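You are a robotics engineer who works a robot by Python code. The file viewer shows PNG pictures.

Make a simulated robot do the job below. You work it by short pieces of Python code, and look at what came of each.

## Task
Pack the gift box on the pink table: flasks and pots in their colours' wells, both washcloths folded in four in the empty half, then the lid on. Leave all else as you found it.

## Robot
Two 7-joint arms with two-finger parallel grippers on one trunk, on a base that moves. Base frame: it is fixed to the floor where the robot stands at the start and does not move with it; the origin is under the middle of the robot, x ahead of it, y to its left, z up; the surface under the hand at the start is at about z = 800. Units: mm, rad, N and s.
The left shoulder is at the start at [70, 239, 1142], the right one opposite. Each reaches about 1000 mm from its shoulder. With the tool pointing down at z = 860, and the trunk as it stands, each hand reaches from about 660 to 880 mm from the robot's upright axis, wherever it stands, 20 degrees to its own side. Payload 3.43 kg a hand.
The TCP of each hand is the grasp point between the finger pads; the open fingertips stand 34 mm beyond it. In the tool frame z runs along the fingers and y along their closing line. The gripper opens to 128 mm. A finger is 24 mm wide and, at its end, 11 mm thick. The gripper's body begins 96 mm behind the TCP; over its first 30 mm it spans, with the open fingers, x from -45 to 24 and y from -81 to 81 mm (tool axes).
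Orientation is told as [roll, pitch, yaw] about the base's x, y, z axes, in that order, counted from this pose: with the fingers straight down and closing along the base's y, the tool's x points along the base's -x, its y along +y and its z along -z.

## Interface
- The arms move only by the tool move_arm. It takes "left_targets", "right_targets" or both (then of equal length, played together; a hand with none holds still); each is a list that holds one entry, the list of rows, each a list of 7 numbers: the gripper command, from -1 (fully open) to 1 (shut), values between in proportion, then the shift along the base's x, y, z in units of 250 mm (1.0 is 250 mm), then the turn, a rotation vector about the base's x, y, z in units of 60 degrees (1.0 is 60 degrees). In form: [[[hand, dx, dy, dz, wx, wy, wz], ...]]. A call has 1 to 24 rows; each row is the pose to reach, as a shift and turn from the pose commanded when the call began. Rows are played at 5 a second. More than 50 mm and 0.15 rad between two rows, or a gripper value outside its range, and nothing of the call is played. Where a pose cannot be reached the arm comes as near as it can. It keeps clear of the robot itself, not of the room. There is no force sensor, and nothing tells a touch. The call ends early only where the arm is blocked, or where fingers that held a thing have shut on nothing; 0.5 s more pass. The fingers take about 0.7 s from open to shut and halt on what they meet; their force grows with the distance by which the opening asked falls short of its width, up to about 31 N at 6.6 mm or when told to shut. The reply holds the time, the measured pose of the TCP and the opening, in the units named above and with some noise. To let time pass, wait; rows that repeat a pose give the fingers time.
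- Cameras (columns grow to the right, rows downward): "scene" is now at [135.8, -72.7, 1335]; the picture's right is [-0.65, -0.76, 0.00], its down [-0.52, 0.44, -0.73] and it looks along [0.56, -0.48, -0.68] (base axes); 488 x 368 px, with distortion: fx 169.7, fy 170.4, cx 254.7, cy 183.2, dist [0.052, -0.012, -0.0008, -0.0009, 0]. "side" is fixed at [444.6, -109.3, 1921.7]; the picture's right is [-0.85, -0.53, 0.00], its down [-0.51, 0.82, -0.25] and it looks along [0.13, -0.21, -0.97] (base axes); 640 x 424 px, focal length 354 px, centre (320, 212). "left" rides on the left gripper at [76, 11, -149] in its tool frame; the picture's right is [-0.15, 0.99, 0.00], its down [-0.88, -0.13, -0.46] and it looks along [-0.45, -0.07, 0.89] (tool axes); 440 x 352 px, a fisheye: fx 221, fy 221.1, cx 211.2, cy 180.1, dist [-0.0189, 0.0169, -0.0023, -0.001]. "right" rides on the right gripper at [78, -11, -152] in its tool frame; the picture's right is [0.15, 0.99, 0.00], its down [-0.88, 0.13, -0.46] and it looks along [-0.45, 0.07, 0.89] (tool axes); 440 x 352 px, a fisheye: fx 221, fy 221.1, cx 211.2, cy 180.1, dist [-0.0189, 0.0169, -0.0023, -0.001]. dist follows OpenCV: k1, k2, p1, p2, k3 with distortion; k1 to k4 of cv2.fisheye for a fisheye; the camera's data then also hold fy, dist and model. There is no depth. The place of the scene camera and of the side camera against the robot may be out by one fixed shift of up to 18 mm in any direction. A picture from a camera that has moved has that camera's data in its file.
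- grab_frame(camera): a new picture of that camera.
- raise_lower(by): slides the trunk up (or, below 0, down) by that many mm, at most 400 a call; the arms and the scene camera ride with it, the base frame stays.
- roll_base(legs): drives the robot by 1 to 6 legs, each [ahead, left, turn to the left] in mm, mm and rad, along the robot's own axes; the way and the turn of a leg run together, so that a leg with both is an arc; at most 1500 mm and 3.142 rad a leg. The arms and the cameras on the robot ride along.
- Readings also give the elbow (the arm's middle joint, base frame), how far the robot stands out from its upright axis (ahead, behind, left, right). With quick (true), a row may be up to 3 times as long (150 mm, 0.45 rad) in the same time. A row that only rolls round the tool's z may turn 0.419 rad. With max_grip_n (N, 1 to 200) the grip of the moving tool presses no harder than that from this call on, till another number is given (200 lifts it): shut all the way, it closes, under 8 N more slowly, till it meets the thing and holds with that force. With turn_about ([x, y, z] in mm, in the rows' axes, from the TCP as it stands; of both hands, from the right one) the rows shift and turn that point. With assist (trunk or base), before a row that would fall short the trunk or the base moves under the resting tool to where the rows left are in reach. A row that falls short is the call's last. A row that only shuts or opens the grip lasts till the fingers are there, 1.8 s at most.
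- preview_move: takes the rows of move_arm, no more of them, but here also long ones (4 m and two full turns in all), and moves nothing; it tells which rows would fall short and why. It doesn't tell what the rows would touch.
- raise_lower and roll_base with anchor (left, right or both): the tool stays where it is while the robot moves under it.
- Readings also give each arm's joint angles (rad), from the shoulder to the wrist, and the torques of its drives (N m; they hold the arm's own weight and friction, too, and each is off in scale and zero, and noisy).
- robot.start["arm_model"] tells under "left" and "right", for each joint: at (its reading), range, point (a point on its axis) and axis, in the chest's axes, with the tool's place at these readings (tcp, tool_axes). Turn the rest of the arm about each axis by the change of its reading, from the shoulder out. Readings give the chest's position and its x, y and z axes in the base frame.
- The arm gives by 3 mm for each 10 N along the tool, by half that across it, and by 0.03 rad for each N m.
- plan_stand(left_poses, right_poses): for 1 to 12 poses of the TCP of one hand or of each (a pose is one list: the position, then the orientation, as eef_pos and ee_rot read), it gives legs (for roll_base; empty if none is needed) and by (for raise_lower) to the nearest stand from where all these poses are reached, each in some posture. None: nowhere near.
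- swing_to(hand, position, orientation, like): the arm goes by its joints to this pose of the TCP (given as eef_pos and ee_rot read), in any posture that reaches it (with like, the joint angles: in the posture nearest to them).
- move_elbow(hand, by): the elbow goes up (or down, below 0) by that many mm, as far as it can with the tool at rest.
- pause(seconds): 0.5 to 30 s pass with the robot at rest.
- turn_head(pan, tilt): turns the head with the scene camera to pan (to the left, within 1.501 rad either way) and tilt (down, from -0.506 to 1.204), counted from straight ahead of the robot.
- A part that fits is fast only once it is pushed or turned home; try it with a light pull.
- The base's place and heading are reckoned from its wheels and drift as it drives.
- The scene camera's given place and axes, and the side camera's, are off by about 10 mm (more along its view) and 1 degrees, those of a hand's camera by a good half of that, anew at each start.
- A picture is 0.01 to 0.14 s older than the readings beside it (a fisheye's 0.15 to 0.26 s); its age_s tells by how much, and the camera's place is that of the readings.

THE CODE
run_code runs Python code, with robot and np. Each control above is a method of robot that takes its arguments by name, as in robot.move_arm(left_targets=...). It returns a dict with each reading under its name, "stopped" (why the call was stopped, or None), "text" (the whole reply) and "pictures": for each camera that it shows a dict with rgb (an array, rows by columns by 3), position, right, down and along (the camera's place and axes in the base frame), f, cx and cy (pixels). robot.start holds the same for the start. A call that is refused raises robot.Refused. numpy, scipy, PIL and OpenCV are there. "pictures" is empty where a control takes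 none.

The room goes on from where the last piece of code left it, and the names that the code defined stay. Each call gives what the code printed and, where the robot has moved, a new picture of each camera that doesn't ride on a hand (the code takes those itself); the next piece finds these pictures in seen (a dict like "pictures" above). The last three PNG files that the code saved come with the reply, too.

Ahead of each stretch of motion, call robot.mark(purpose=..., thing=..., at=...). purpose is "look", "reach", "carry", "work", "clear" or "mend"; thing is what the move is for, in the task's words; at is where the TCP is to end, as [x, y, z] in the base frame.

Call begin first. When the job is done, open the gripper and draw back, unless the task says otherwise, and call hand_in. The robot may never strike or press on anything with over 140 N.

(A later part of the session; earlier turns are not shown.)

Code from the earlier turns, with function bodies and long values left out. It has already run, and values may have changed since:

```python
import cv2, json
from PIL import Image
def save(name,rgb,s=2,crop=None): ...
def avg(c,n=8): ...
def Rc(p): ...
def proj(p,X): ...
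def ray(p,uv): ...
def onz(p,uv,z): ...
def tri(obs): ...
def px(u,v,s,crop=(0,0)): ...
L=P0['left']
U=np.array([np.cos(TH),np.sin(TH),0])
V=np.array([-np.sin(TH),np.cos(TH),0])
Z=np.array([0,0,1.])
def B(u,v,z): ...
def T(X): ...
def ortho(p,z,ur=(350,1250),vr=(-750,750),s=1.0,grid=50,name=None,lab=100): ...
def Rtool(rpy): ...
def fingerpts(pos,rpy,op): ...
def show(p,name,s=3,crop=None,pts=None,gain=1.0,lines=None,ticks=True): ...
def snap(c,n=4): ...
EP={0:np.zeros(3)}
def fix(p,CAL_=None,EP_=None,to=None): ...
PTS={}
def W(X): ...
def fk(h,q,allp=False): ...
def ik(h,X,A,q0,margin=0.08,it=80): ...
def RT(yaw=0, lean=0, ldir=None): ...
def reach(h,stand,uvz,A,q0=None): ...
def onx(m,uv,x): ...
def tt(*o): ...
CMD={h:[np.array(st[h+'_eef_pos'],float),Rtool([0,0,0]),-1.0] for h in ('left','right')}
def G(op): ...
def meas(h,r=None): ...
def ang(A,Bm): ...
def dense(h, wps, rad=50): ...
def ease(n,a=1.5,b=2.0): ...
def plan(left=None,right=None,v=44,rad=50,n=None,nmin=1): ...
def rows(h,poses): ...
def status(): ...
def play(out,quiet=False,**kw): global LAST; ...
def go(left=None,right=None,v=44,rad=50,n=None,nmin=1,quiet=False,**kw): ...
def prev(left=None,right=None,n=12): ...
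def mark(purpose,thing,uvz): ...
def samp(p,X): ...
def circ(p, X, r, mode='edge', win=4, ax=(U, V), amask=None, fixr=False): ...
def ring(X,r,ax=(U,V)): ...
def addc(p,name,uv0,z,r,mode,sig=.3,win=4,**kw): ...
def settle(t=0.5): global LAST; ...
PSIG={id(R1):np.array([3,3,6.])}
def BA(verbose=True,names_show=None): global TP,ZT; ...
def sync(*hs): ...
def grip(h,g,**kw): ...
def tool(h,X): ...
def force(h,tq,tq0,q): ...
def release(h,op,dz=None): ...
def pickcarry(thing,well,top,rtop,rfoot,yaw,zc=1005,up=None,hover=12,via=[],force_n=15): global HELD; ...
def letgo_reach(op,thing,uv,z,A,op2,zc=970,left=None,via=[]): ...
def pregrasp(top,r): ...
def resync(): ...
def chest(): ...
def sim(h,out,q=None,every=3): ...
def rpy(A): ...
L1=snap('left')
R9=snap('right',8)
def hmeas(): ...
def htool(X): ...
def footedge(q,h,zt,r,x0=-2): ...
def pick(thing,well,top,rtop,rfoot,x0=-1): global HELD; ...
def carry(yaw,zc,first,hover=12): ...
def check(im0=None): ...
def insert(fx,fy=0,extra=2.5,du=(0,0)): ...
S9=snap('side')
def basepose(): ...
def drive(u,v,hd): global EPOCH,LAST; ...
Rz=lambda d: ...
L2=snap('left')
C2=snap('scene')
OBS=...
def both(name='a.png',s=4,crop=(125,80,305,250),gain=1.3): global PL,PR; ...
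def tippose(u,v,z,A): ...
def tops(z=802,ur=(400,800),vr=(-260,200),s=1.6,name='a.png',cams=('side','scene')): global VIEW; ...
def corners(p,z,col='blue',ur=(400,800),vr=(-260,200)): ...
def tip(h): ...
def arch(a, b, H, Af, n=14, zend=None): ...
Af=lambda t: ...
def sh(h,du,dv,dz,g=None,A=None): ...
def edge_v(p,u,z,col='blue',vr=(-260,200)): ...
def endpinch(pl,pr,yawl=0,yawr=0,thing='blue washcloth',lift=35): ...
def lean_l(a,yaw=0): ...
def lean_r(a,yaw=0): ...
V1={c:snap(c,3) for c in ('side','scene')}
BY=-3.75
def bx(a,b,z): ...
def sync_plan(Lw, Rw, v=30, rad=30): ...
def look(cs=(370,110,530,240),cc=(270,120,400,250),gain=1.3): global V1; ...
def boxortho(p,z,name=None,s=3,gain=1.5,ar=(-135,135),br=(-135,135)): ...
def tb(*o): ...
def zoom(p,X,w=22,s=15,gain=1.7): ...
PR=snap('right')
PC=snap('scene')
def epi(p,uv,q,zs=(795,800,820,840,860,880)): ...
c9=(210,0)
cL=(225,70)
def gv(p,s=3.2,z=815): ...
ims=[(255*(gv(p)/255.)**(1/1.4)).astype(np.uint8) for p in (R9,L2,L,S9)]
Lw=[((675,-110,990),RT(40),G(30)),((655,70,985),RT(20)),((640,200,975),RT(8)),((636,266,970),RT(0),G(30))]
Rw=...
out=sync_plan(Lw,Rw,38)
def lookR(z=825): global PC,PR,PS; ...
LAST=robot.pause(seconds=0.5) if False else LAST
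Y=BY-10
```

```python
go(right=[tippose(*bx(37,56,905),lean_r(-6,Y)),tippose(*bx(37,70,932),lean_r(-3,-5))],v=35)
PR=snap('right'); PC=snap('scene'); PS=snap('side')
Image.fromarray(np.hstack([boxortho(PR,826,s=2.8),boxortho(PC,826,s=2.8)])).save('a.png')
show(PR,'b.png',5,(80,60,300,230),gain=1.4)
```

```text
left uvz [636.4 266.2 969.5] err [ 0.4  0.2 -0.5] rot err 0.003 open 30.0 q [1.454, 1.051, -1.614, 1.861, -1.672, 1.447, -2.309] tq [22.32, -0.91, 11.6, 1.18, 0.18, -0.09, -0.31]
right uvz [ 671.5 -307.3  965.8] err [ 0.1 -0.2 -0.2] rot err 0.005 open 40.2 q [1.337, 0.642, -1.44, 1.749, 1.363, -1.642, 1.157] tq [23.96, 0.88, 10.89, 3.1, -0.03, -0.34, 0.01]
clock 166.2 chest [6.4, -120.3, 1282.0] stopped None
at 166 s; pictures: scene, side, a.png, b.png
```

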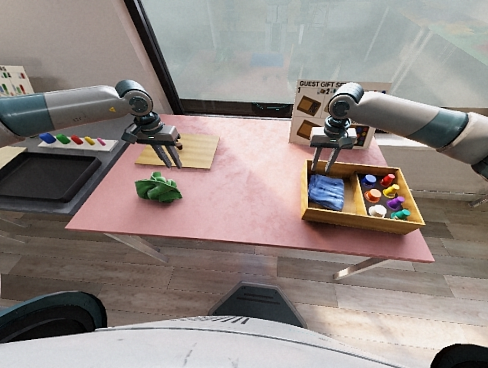

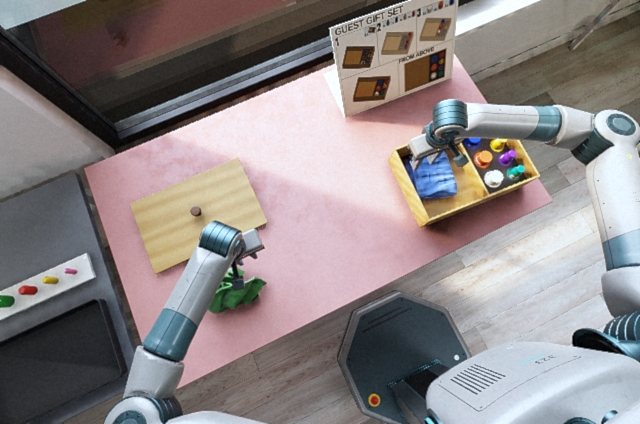

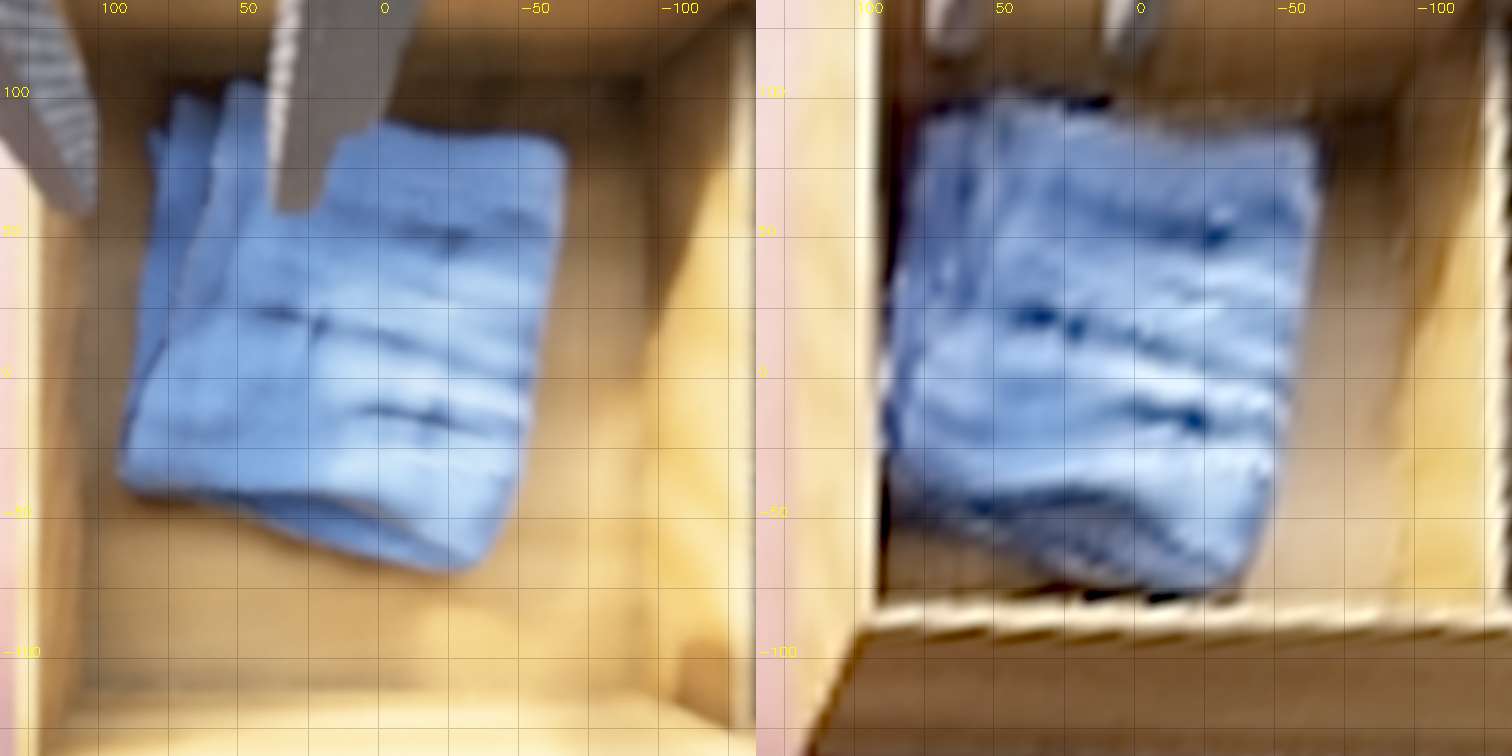

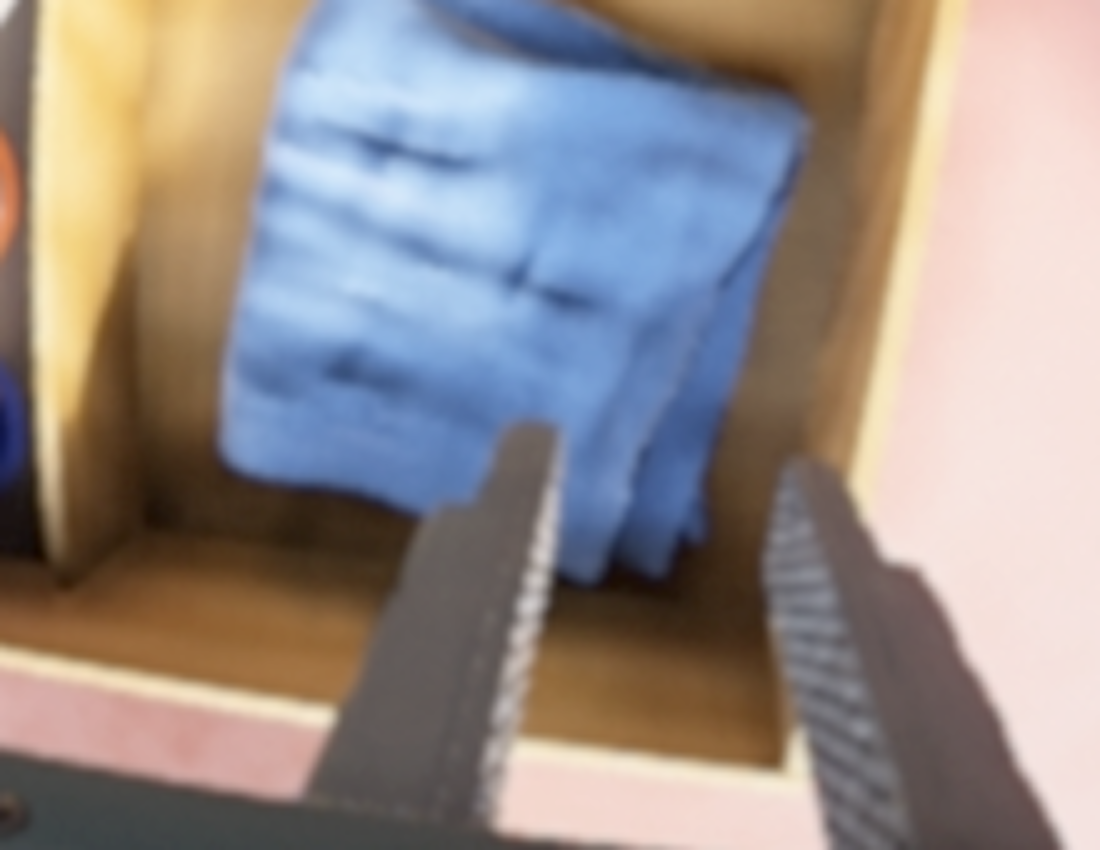

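```python
mark('reach','green washcloth',(572,268,836)); sync()
Ar=lean_r(5,27)
out=plan(left=[tippose(640,268,915,lean_l(12,0))+(G(26),)],right=[((640,-180,968),RT(5)),tippose(572,92,905,Ar)+(G(32),)])
sim('right',out,every=4); play(out)
u0,v0,h0=basepose(); drive(u0,v0+170,h0)
settle()
PL=snap('left',6); PR=snap('right',6); PL['tag']='L3'; PR['tag']='R10'; L3,R10=PL,PR
show(fix(PL),'a.png',3,pts=[W(x) for x in PTS.values()]+[B(636,436,829.5)],gain=1.3); show(fix(PR),'b.png',3,pts=[W(x) for x in PTS.values()]+[B(636,436,829.5)],gain=1.3)
```

```text
0 [ 668.  -293.1  966. ] [1.33, 0.62, -1.44, 1.75, 1.36, -1.64, 1.16] 0.1 0.0 elbow [ 485.5 -566.3 1200.8]
4 [ 625.8 -122.7  961.8] [1.32, 0.33, -1.46, 1.75, 1.35, -1.62, 1.22] 0.0 0.0 elbow [ 533.6 -451.5 1182.7]
8 [583.8  46.9 943.5] [1.29, -0.02, -1.5, 1.54, 1.32, -1.57, 1.11] 0.0 0.0 elbow [ 544.1 -303.4 1166.5]
10 [573.3  89.4 938.9] [1.28, -0.11, -1.51, 1.46, 1.32, -1.55, 1.06] 0.2 0.0 elbow [ 538.6 -264.2 1164.7]
left uvz [640.1 275.1 948.2] err [ 0.1  0.1 -0.1] rot err 0.006 open 26.9 q [1.367, 1.115, -1.566, 1.775, -1.534, 1.285, -2.496] tq [20.79, 2.56, 10.76, 0.65, 0.45, -0.25, -0.36]
right uvz [573.1  90.2 939. ] err [-0.2  0.8  0.1] rot err 0.002 open 33.1 q [1.281, -0.112, -1.503, 1.466, 1.311, -1.557, 1.072] tq [22.75, -4.04, 10.47, 4.3, -0.04, -0.04, 0.02]
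clock 169.0 chest [7.4, -118.6, 1282.6] stopped None
leg [ -2.9 170. ] 0.0
base [62.1 66.  -0.9]
left uvz [638.3 444.4 948.6] err [0. 0. 0.] rot err 0.000 open 26.9 q [1.367, 1.117, -1.564, 1.773, -1.529, 1.281, -2.501] tq [21.36, 2.06, 11.13, 0.82, 0.56, -0.28, -0.29]
right uvz [571.9 258.5 939. ] err [0. 0. 0.] rot err 0.000 open 33.1 q [1.279, -0.11, -1.503, 1.468, 1.311, -1.557, 1.072] tq [23.22, -5.06, 10.17, 4.05, 0.03, -0.1, -0.06]
clock 171.4 chest [96.1, 24.9, 1282.6] stopped None
at 172 s; pictures: scene, side, a.png, b.png
```

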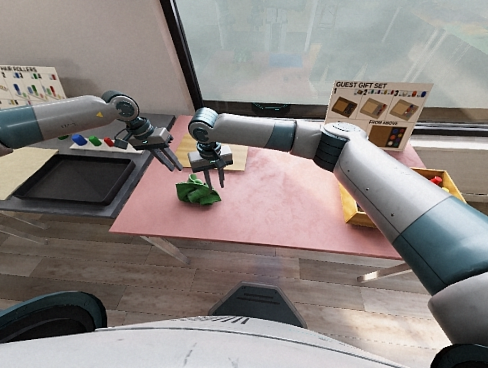

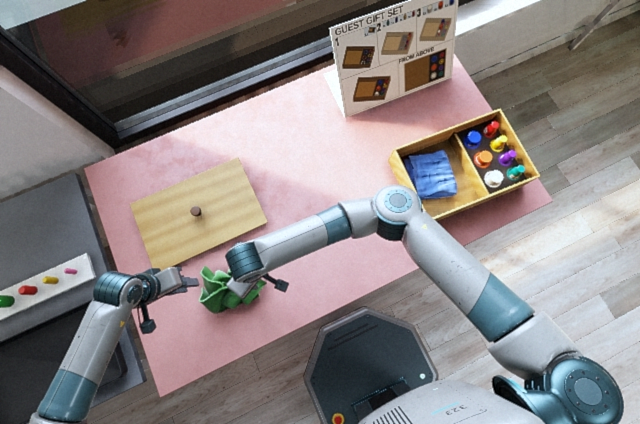

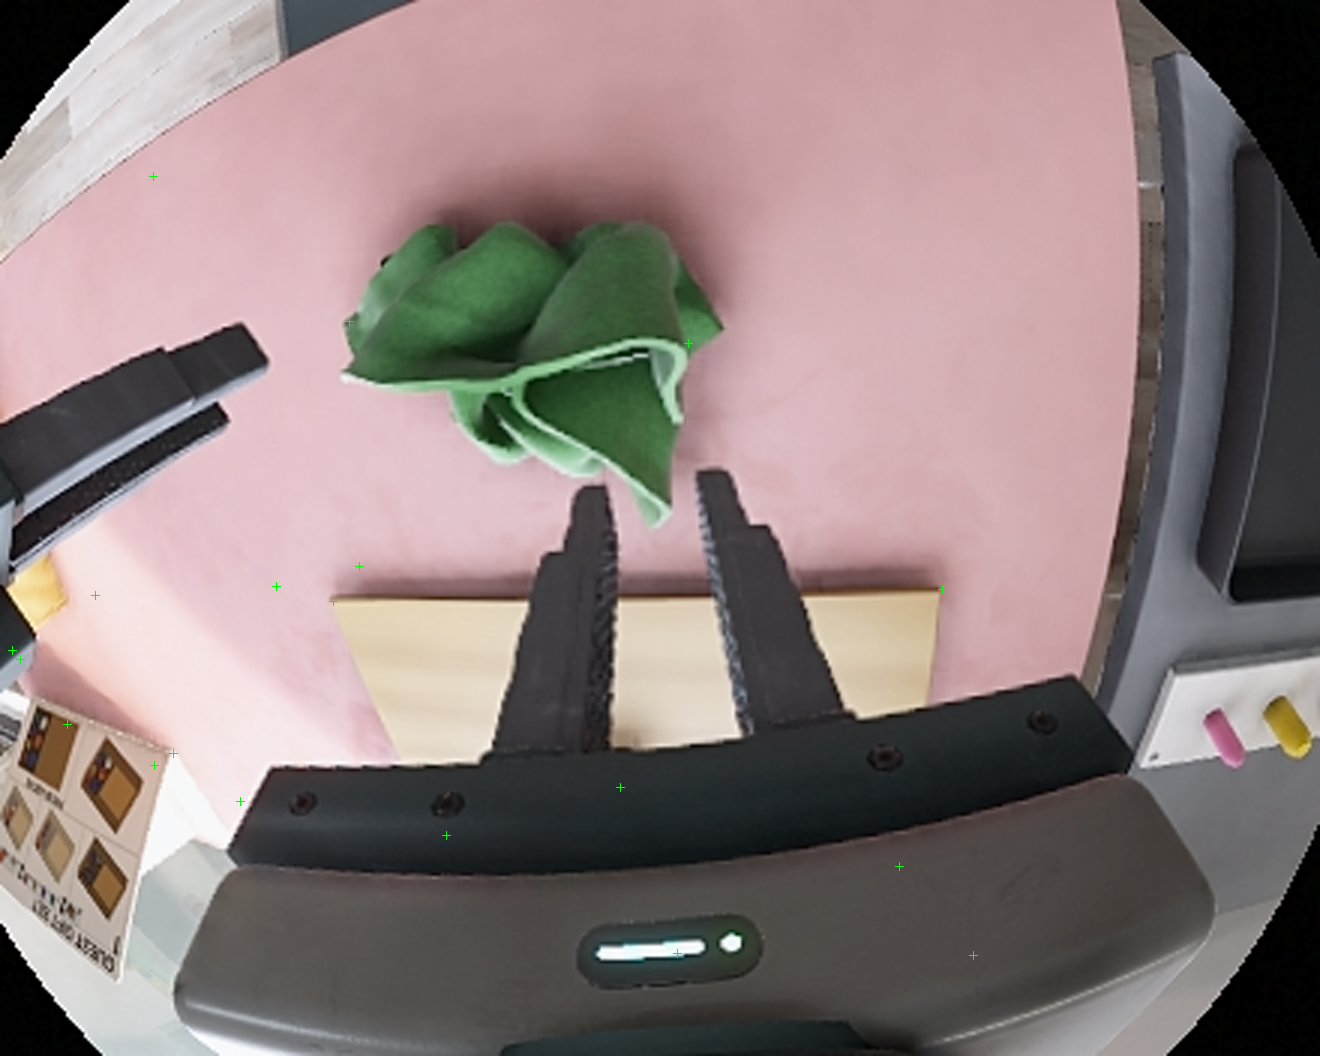

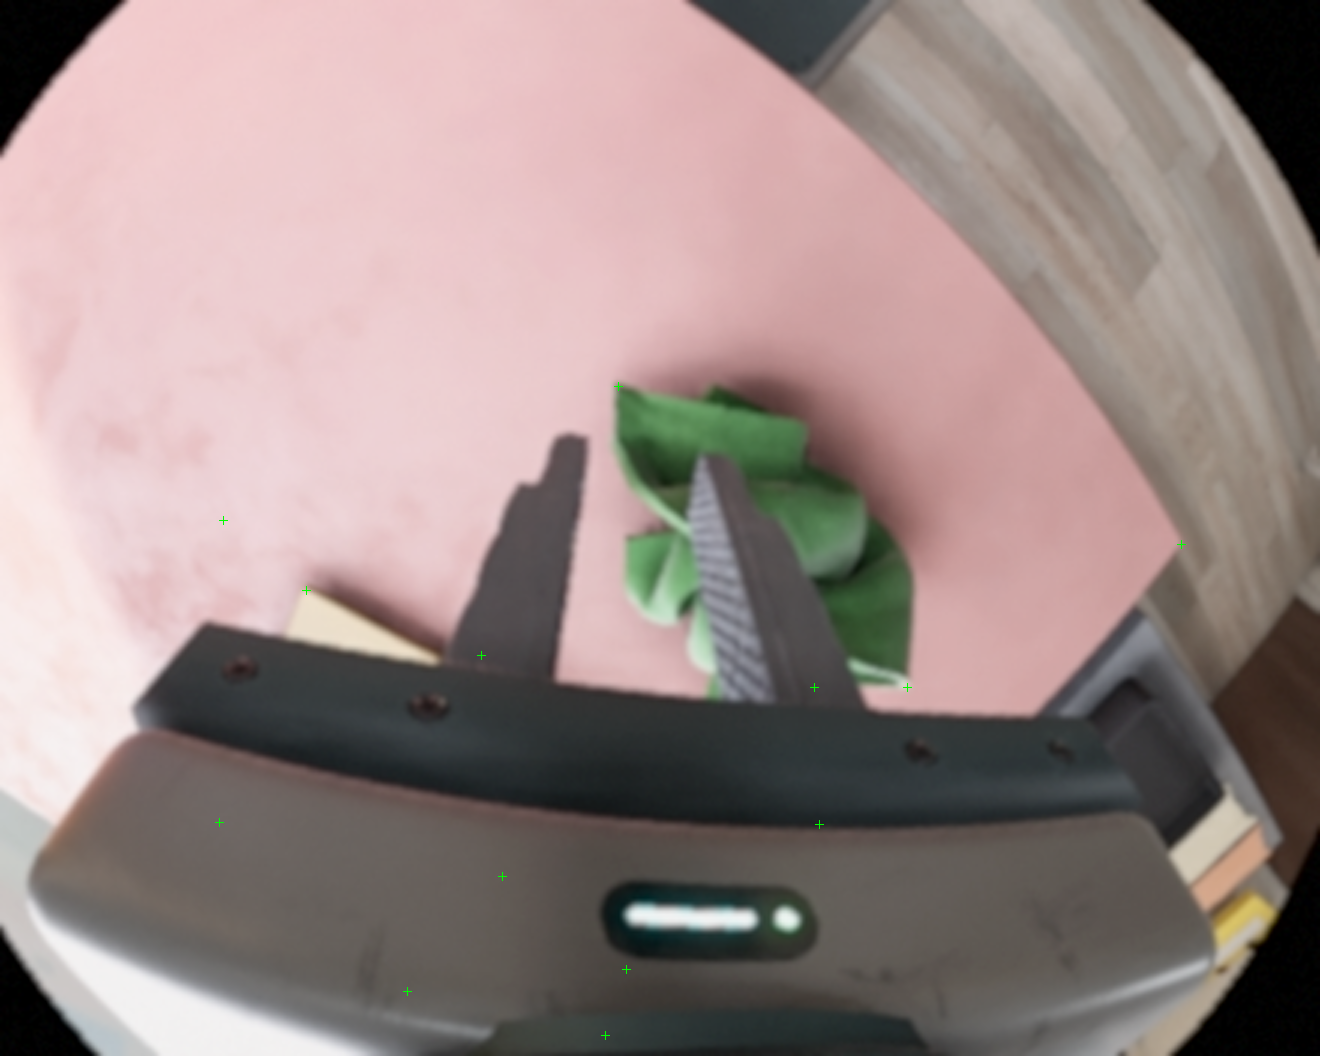

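```python
OBS+=[(L3,px(331,600,3),'lid_nr',.5),(L3,px(941,590,3),'lid_nl',.5),(L3,px(169,751,3),'card_bl',.7),(R10,px(307,590,3),'lid_nr',.5),(R10,px(617,385,3),'g1',.5),(R10,px(1181,543,3),'tab_nl',.6)]
PSIG[id(L3)]=.7; PSIG[id(R10)]=.7
BA(verbose=False); print(EP, T(W(PTS['g1'])))
show(L3,'a.png',14,(195,95,255,185),gain=1.6); show(R10,'b.png',14,(190,115,260,185),gain=1.6)
print('g3',tt((fix(R9),px(935,822,6,c9)),(fix(L2),px(880,550,10,cL)),(fix(L3),px(680,423,3))))
print('turn',tt((fix(R9),px(1163,665,6,c9)),(fix(L2),px(985,410,10,cL)),(fix(L3),px(686,352,3))))
print('pleat',T(onz(fix(L3),px(723,328,3),803)))
print('B1',tt((fix(R9),px(152,332,6,c9)),(fix(R10),px(616,445,3))))
```

```text
{0: array([0., 0., 0.]), 1: array([ 4.7,  5.1, -7.4]), 2: array([1.6, 1.7, 1.9]), 3: array([2.2, 0.9, 3.3])} [565.8 258.  804.8]
g3 (array([635.2, 433.8, 832.8]), [[0.6, 1.0], [-0.5, -0.2], [0.2, -0.3]])
turn (array([594.6, 445.7, 870.1]), [[0.3, 3.5], [-0.2, -0.3], [-0.9, -2.4]])
pleat [600.7 453.7 803. ]
B1 (array([586.1, 270.1, 819.5]), [[0.1, -0.0], [-0.1, -0.0]])
at 172 s; pictures: a.png, b.png
```

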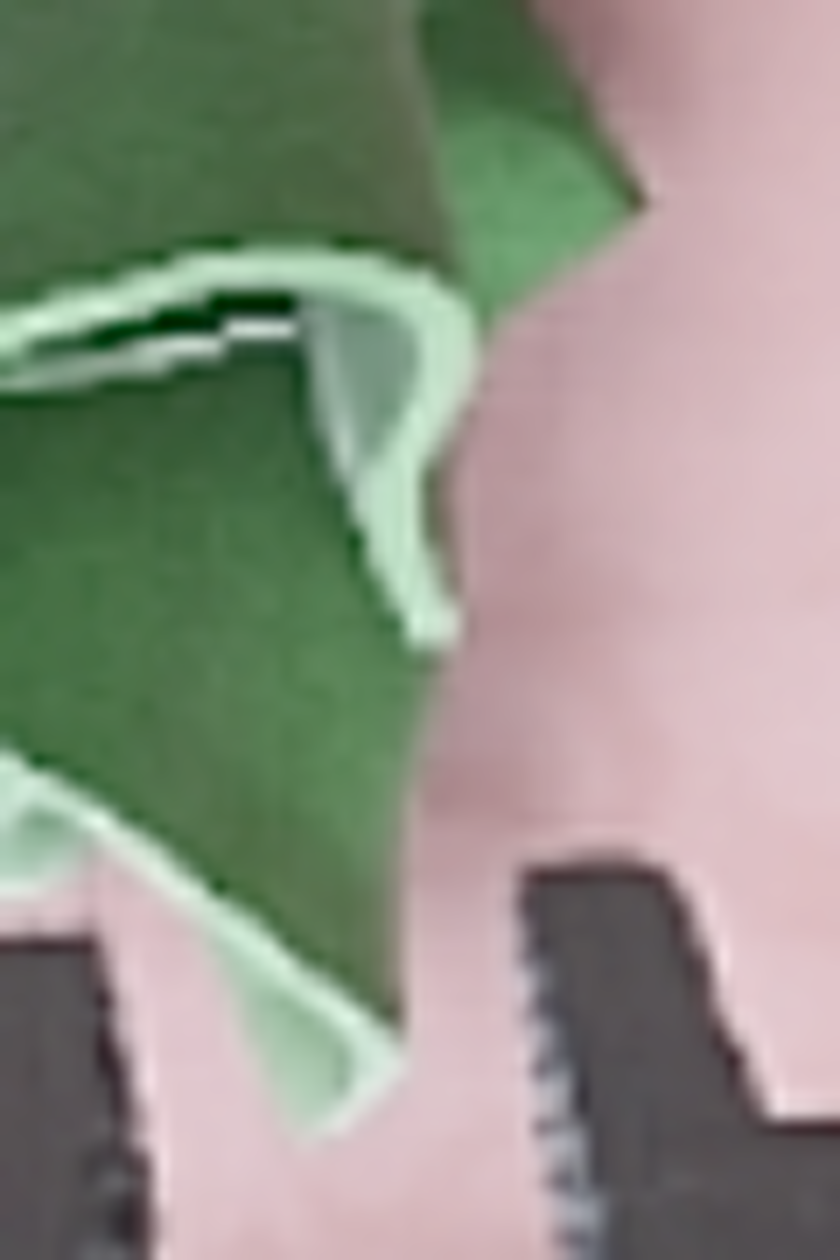

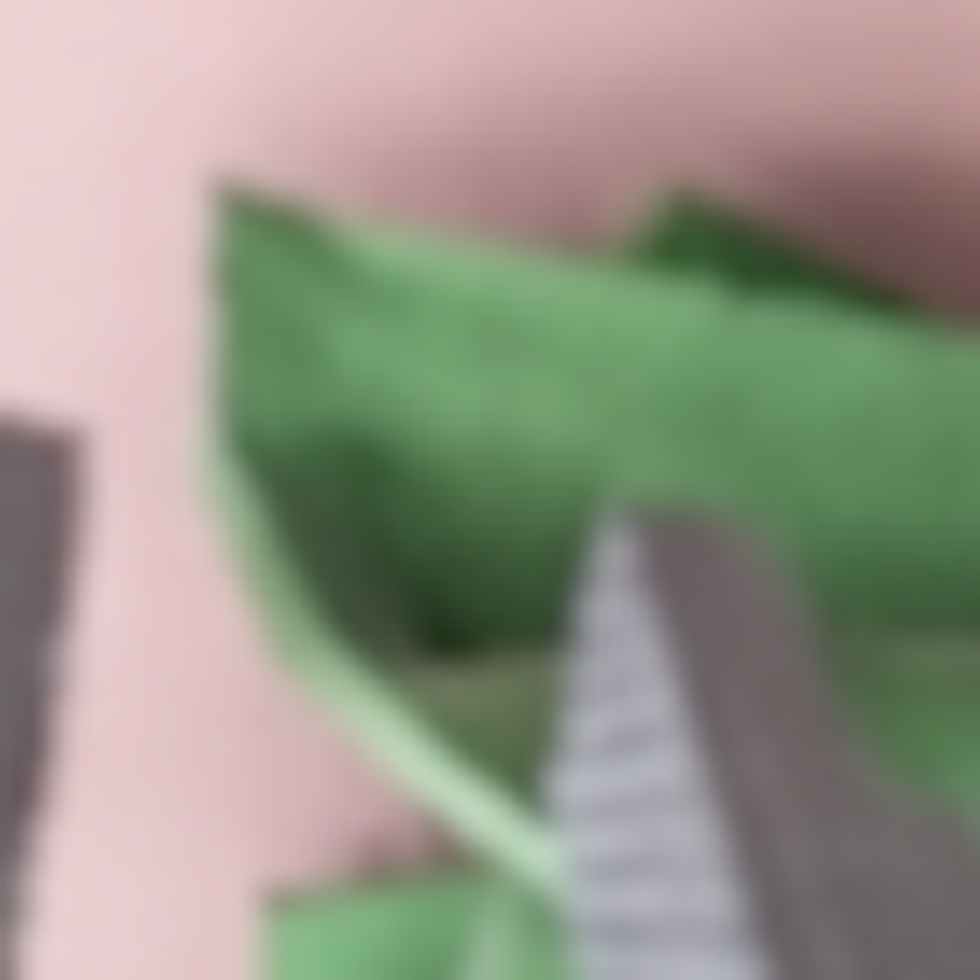

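```python
sync(); Al=RT(0,19,-141); Ar=lean_r(4,28)
mark('reach','green washcloth',(571,270,835))
zl=Al@np.array([0,0,1.]); e=np.array([625.5,432.8,827.])
Lw=[tippose(*(e-60*T(zl)),Al)+(G(19),),tippose(*(e-15*T(zl)),Al),tippose(*e,Al)]
Rw=[tippose(569.5,271.5,860,Ar)+(G(30),),tippose(570,272.2,812,Ar),tippose(570,272.2,799.5,Ar)]
play(sync_plan(Lw,Rw,20)); print(tip('left'),tip('right'))
both('a.png',6,(155,105,275,225),gain=1.5)
```

```text
left uvz [633.3 438.8 859. ] err [-0.8 -1.  -0.1] rot err 0.004 open 17.9 q [1.246, 0.944, -1.604, 1.473, -1.419, 1.375, -2.644] tq [24.71, 3.17, 11.12, 0.25, 0.61, 0.03, -0.33]
right uvz [571.3 270.  839. ] err [ 0.2 -0.1  5.6] rot err 0.013 open 30.0 q [1.145, -0.152, -1.59, 1.314, 1.19, -1.438, 0.974] tq [16.76, -4.24, 5.29, 2.98, -0.26, 0.04, -0.06]
clock 174.5 chest [94.9, 25.0, 1282.7] stopped None
[624.6 431.8 826.9] [570.2 272.5 805.1]
at 174 s; pictures: scene, side, a.png
```

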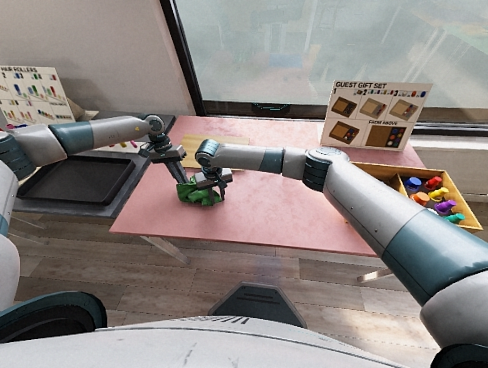

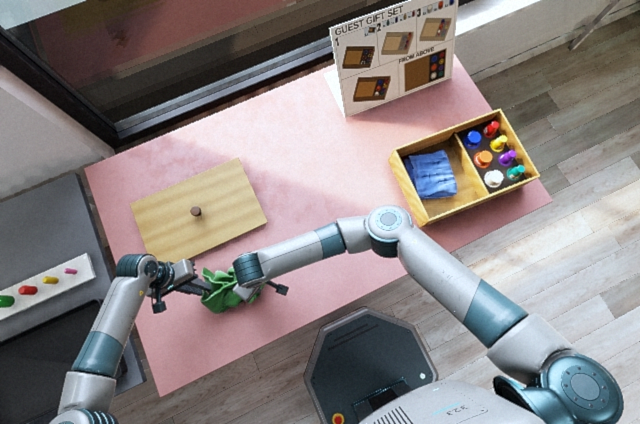

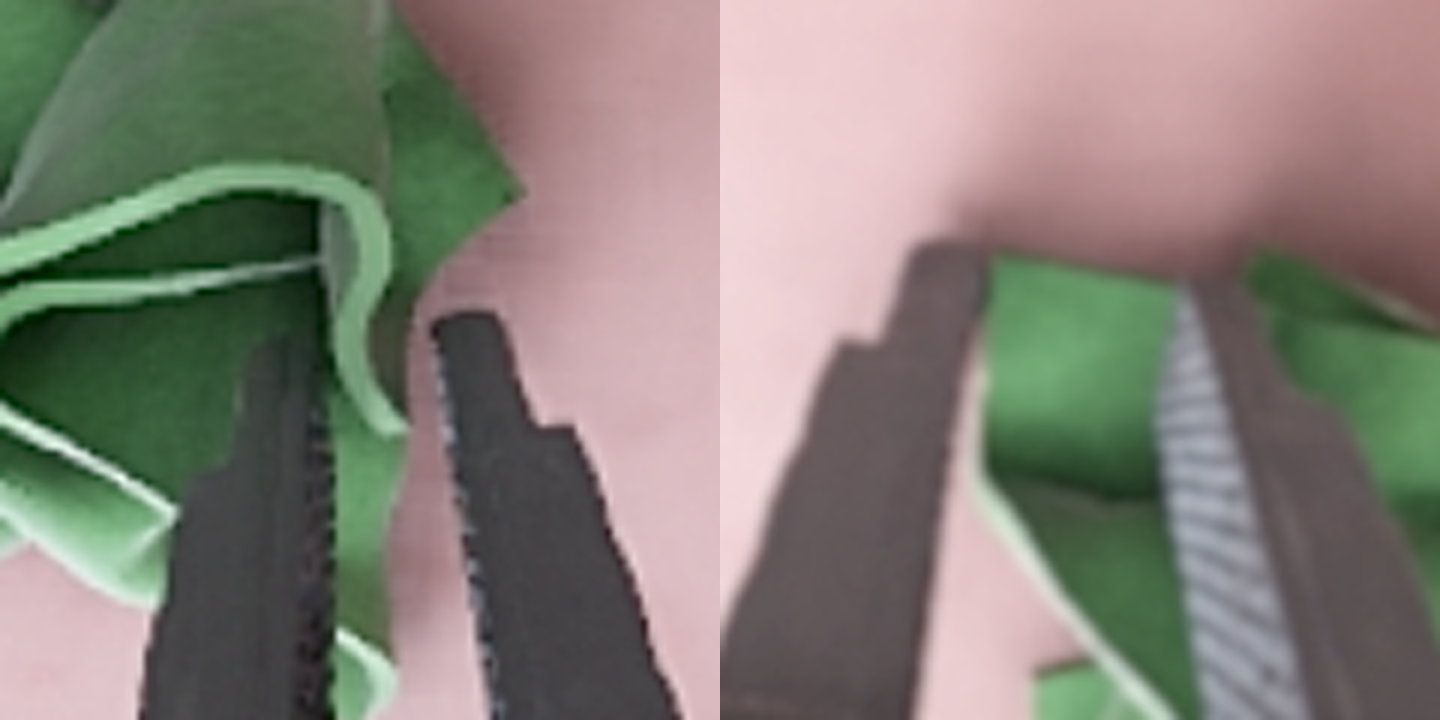

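```python
grip(['left','right'],1.0)
both('a.png',6,(155,105,275,225),gain=1.5)
```

```text
left uvz [633.8 439.7 859. ] err [-0.3 -0.1 -0.1] rot err 0.003 open 2.7 q [1.246, 0.942, -1.604, 1.47, -1.417, 1.377, -2.648] tq [25.07, 3.88, 10.26, 1.08, 0.57, 0.02, -0.23]
right uvz [570.2 273.  840. ] err [-0.9  2.9  6.6] rot err 0.015 open 4.3 q [1.157, -0.159, -1.602, 1.309, 1.21, -1.428, 0.976] tq [18.07, -1.3, 3.75, 1.03, -0.69, -1.32, -0.01]
clock 175.8 chest [95.1, 25.9, 1282.4] stopped None
at 176 s; pictures: scene, side, a.png
```

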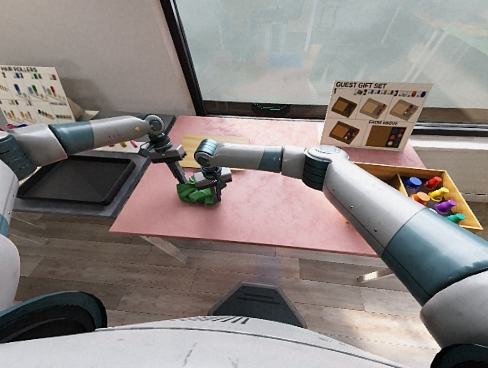

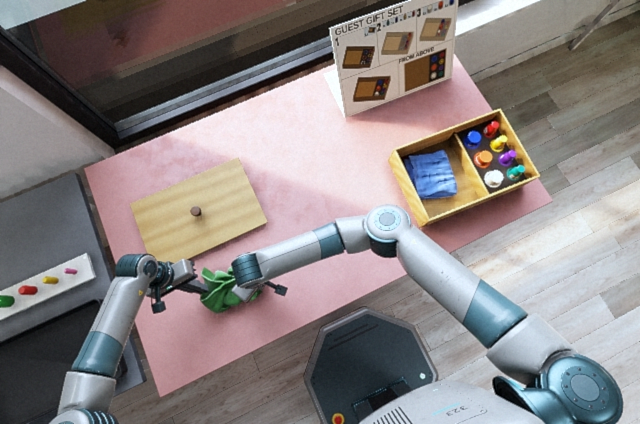

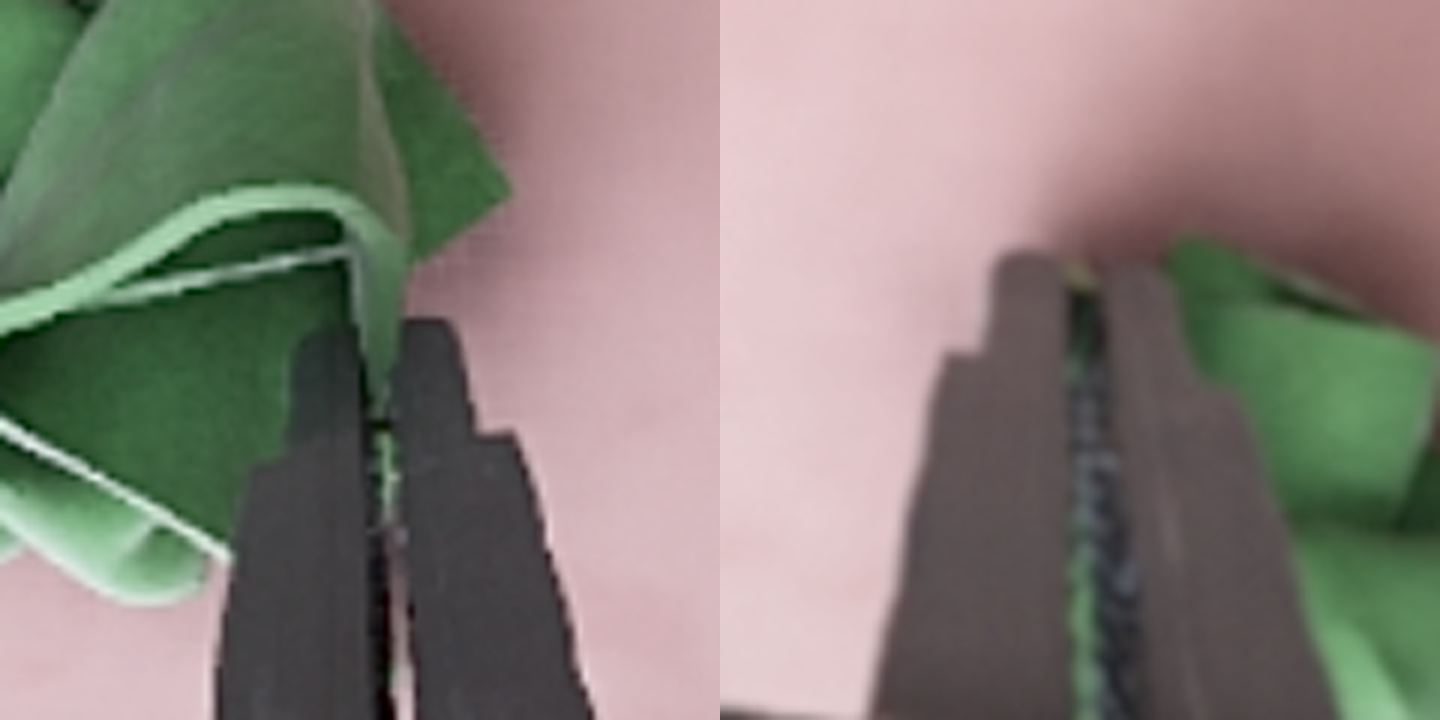

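```python
mark('work','green washcloth',(600,40,1165))
Lw=[tippose(622,432,880,RT(8,14,-141)),tippose(612,405,990,RT(50,6,-120)),tippose(600,305,1130,RT(88))]
Rw=[tippose(572,266,860,lean_r(4,34)),tippose(588,190,985,RT(65)),tippose(600,45,1130,RT(90))]
out=sync_plan(Lw,Rw,34); sim('left',out,every=5); sim('right',out,every=5); play(out); settle()
def look2(cc=(150,60,330,260),cs=(170,170,380,380),gain=1.3):
    global V1
    both('a.png',2.2,(60,20,380,300),gain); V1={c:snap(c,3) for c in ('side','scene')}
    a=show(V1['scene'],None,760/(cc[3]-cc[1]),cc,gain=gain); b=show(V1['side'],None,760/(cs[3]-cs[1]),cs,gain=gain); m=min(len(a),len(b))
    Image.fromarray(np.hstack([a[:m],b[:m]])).save('b.png')
look2()
```

```text
0 [633.1 439.3 868.7] [1.26, 0.95, -1.6, 1.49, -1.43, 1.38, -2.6] 0.1 0.0 elbow [ 405.4  637.3 1195.4]
5 [621.8 424.  963.3] [1.42, 1.04, -1.59, 1.77, -1.5, 1.44, -1.94] 0.0 0.0 elbow [ 385.4  661.4 1241.8]
10 [ 612.1  395.2 1041.3] [1.55, 1.03, -1.56, 1.93, -1.5, 1.54, -1.28] 0.0 0.0 elbow [ 390.   660.3 1275.4]
15 [ 602.   320.  1143.6] [1.73, 0.87, -1.51, 1.99, -1.39, 1.69, -0.55] 0.0 0.0 elbow [ 438.5  615.1 1331.4]
17 [ 600.  305. 1164.] [1.77, 0.83, -1.51, 1.99, -1.36, 1.71, -0.41] 0.0 0.0 elbow [ 448.2  602.3 1345.7]
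0 [571.5 269.  844.1] [1.17, -0.15, -1.6, 1.31, 1.22, -1.44, 0.96] 0.1 0.0 elbow [ 514.9  -75.1 1117.7]
5 [580.  230.4 950.7] [1.33, -0.07, -1.54, 1.5, 1.36, -1.57, 0.7] 0.0 0.0 elbow [ 543.7 -111.9 1184.6]
10 [ 589.5  171.9 1037.1] [1.47, 0.05, -1.47, 1.65, 1.48, -1.67, 0.38] 0.0 0.0 elbow [ 556.9 -163.4 1243.4]
15 [ 598.2   66.1 1142.9] [1.6, 0.28, -1.35, 1.8, 1.65, -1.79, 0.01] 0.0 0.0 elbow [ 547.8 -259.8 1304.3]
17 [ 600.   45. 1164.] [1.63, 0.32, -1.32, 1.81, 1.69, -1.81, -0.08] 0.1 0.0 elbow [ 542.8 -277.4 1315.3]
left uvz [ 600.3  305.6 1164.1] err [0.3 0.6 0.1] rot err 0.005 open 2.3 q [1.782, 0.845, -1.511, 2.002, -1.351, 1.705, -0.412] tq [23.04, -4.24, 10.1, -2.28, 0.27, -0.24, -0.31]
right uvz [ 600.3   45.3 1164.3] err [0.3 0.3 0.3] rot err 0.003 open 3.5 q [1.721, 0.33, -1.436, 1.819, 1.752, -1.709, -0.073] tq [24.28, -0.33, 10.45, -0.34, 0.06, -0.17, -0.15]
clock 179.9 chest [95.7, 23.9, 1283.1] stopped None
at 182 s; pictures: scene, side, a.png, b.png
```

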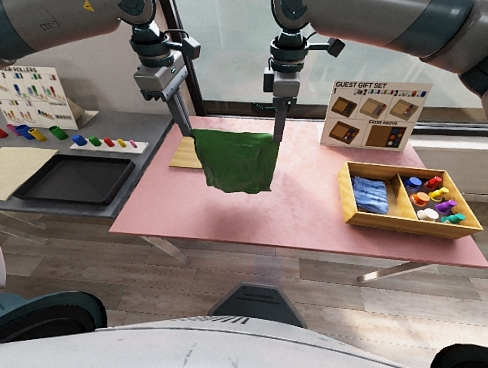

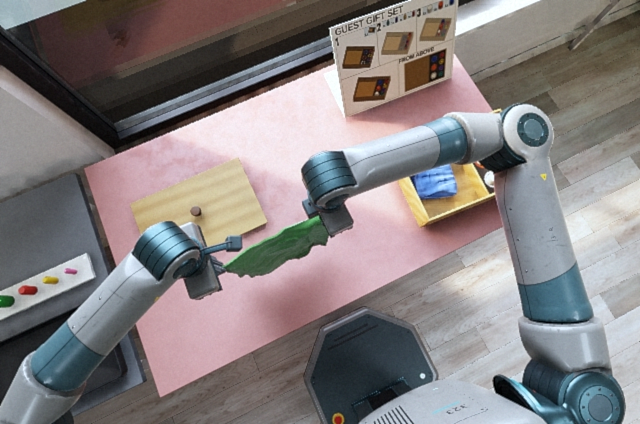

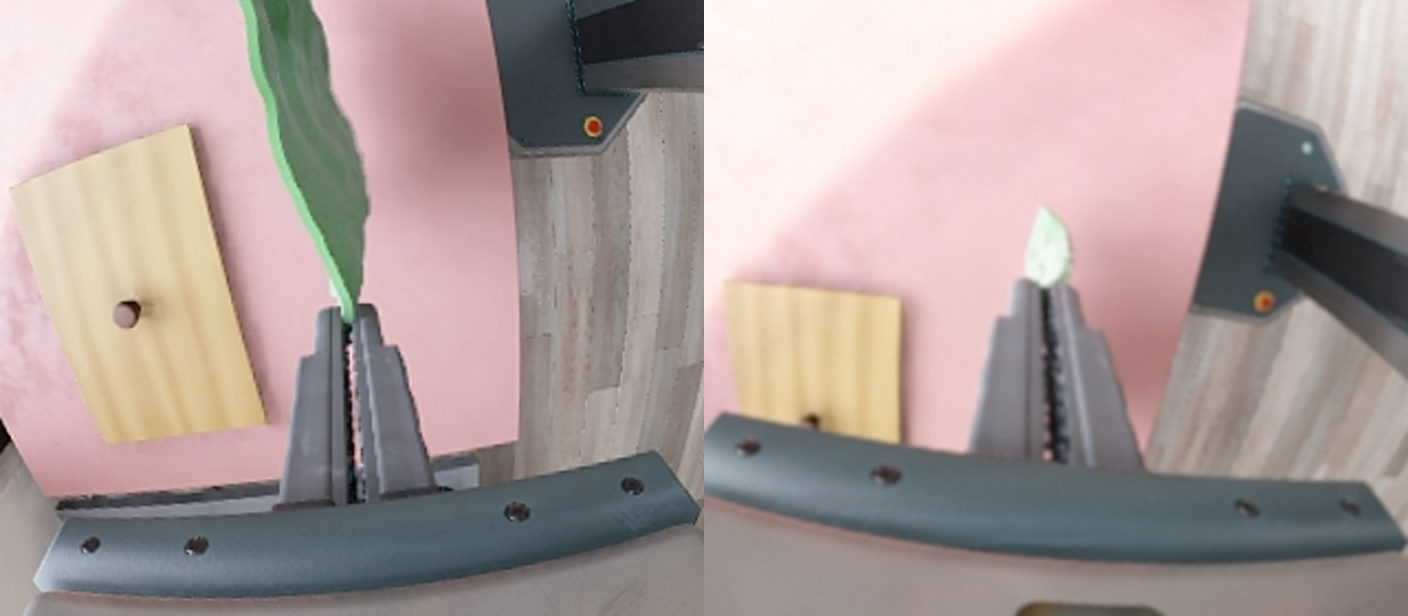

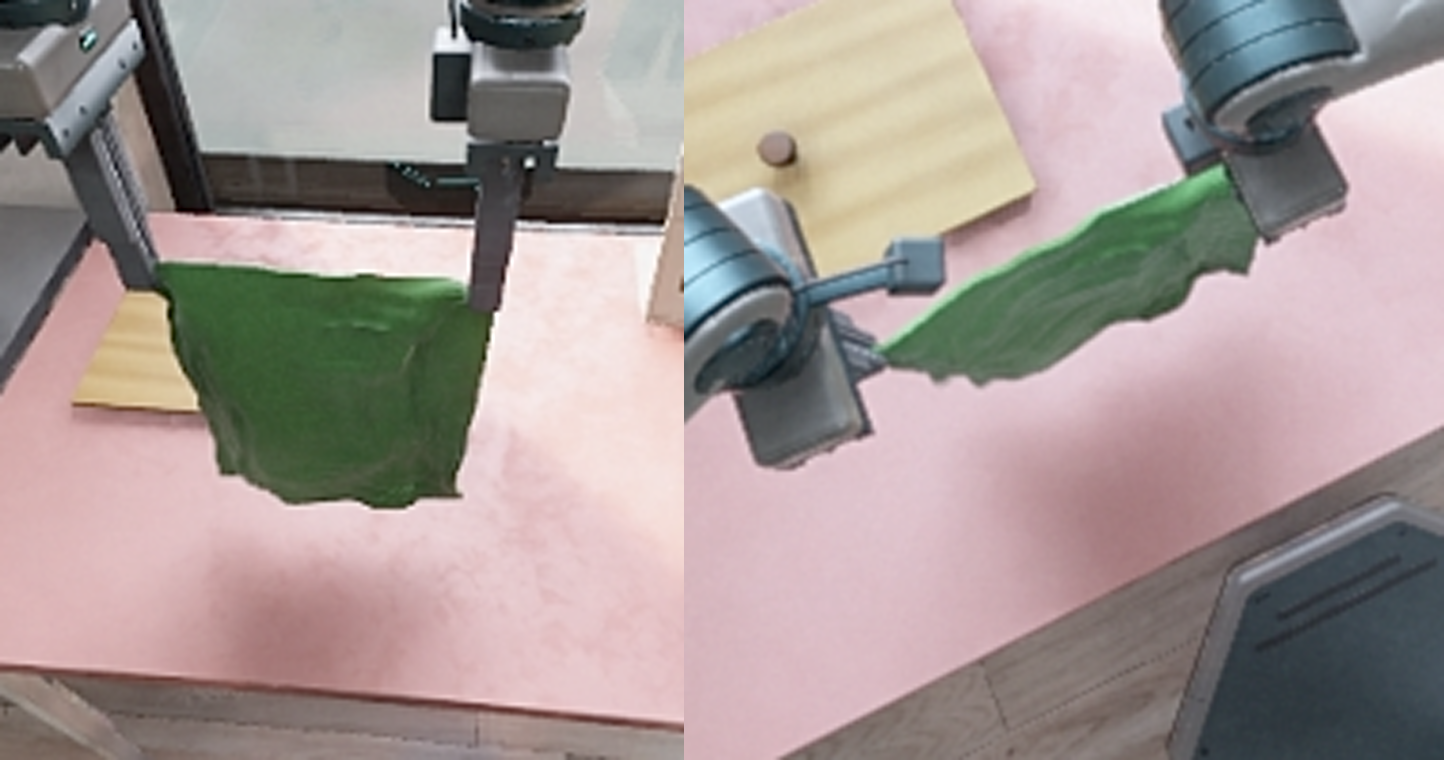

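```python
def vortho(p,u,vr,zr,s=2.2,gain=1.6):
    vs=np.arange(vr[1],vr[0],-1/s); zs=np.arange(zr[1],zr[0],-1/s); VV,ZZ=np.meshgrid(vs,zs)
    q=proj(fix(p),u*U+VV[...,None]*V+ZZ[...,None]*Z).astype(np.float32); im=cv2.remap(np.ascontiguousarray(p['rgb']),q[...,0],q[...,1],cv2.INTER_CUBIC); im=(255*(im/255.)**(1/gain)).astype(np.uint8)
    for z in range(800,1200,50): cv2.putText(im,'-'+str(z),(0,int((zr[1]-z)*s)+4),0,.45,(255,255,0),1)
    for v in range(-300,500,50): cv2.putText(im,'|'+str(v),(int((vr[1]-v)*s),12),0,.45,(255,255,0),1)
    return im
Cg=snap('scene',8); Sg=snap('side',8)
Image.fromarray(np.hstack([vortho(Cg,600,(0,350),(790,1170),2),vortho(Sg,600,(0,350),(790,1170),2)])).save('a.png')
show(snap('left'),'b.png',2.5,gain=1.3)
```

```text
at 182 s; pictures: a.png, b.png
```

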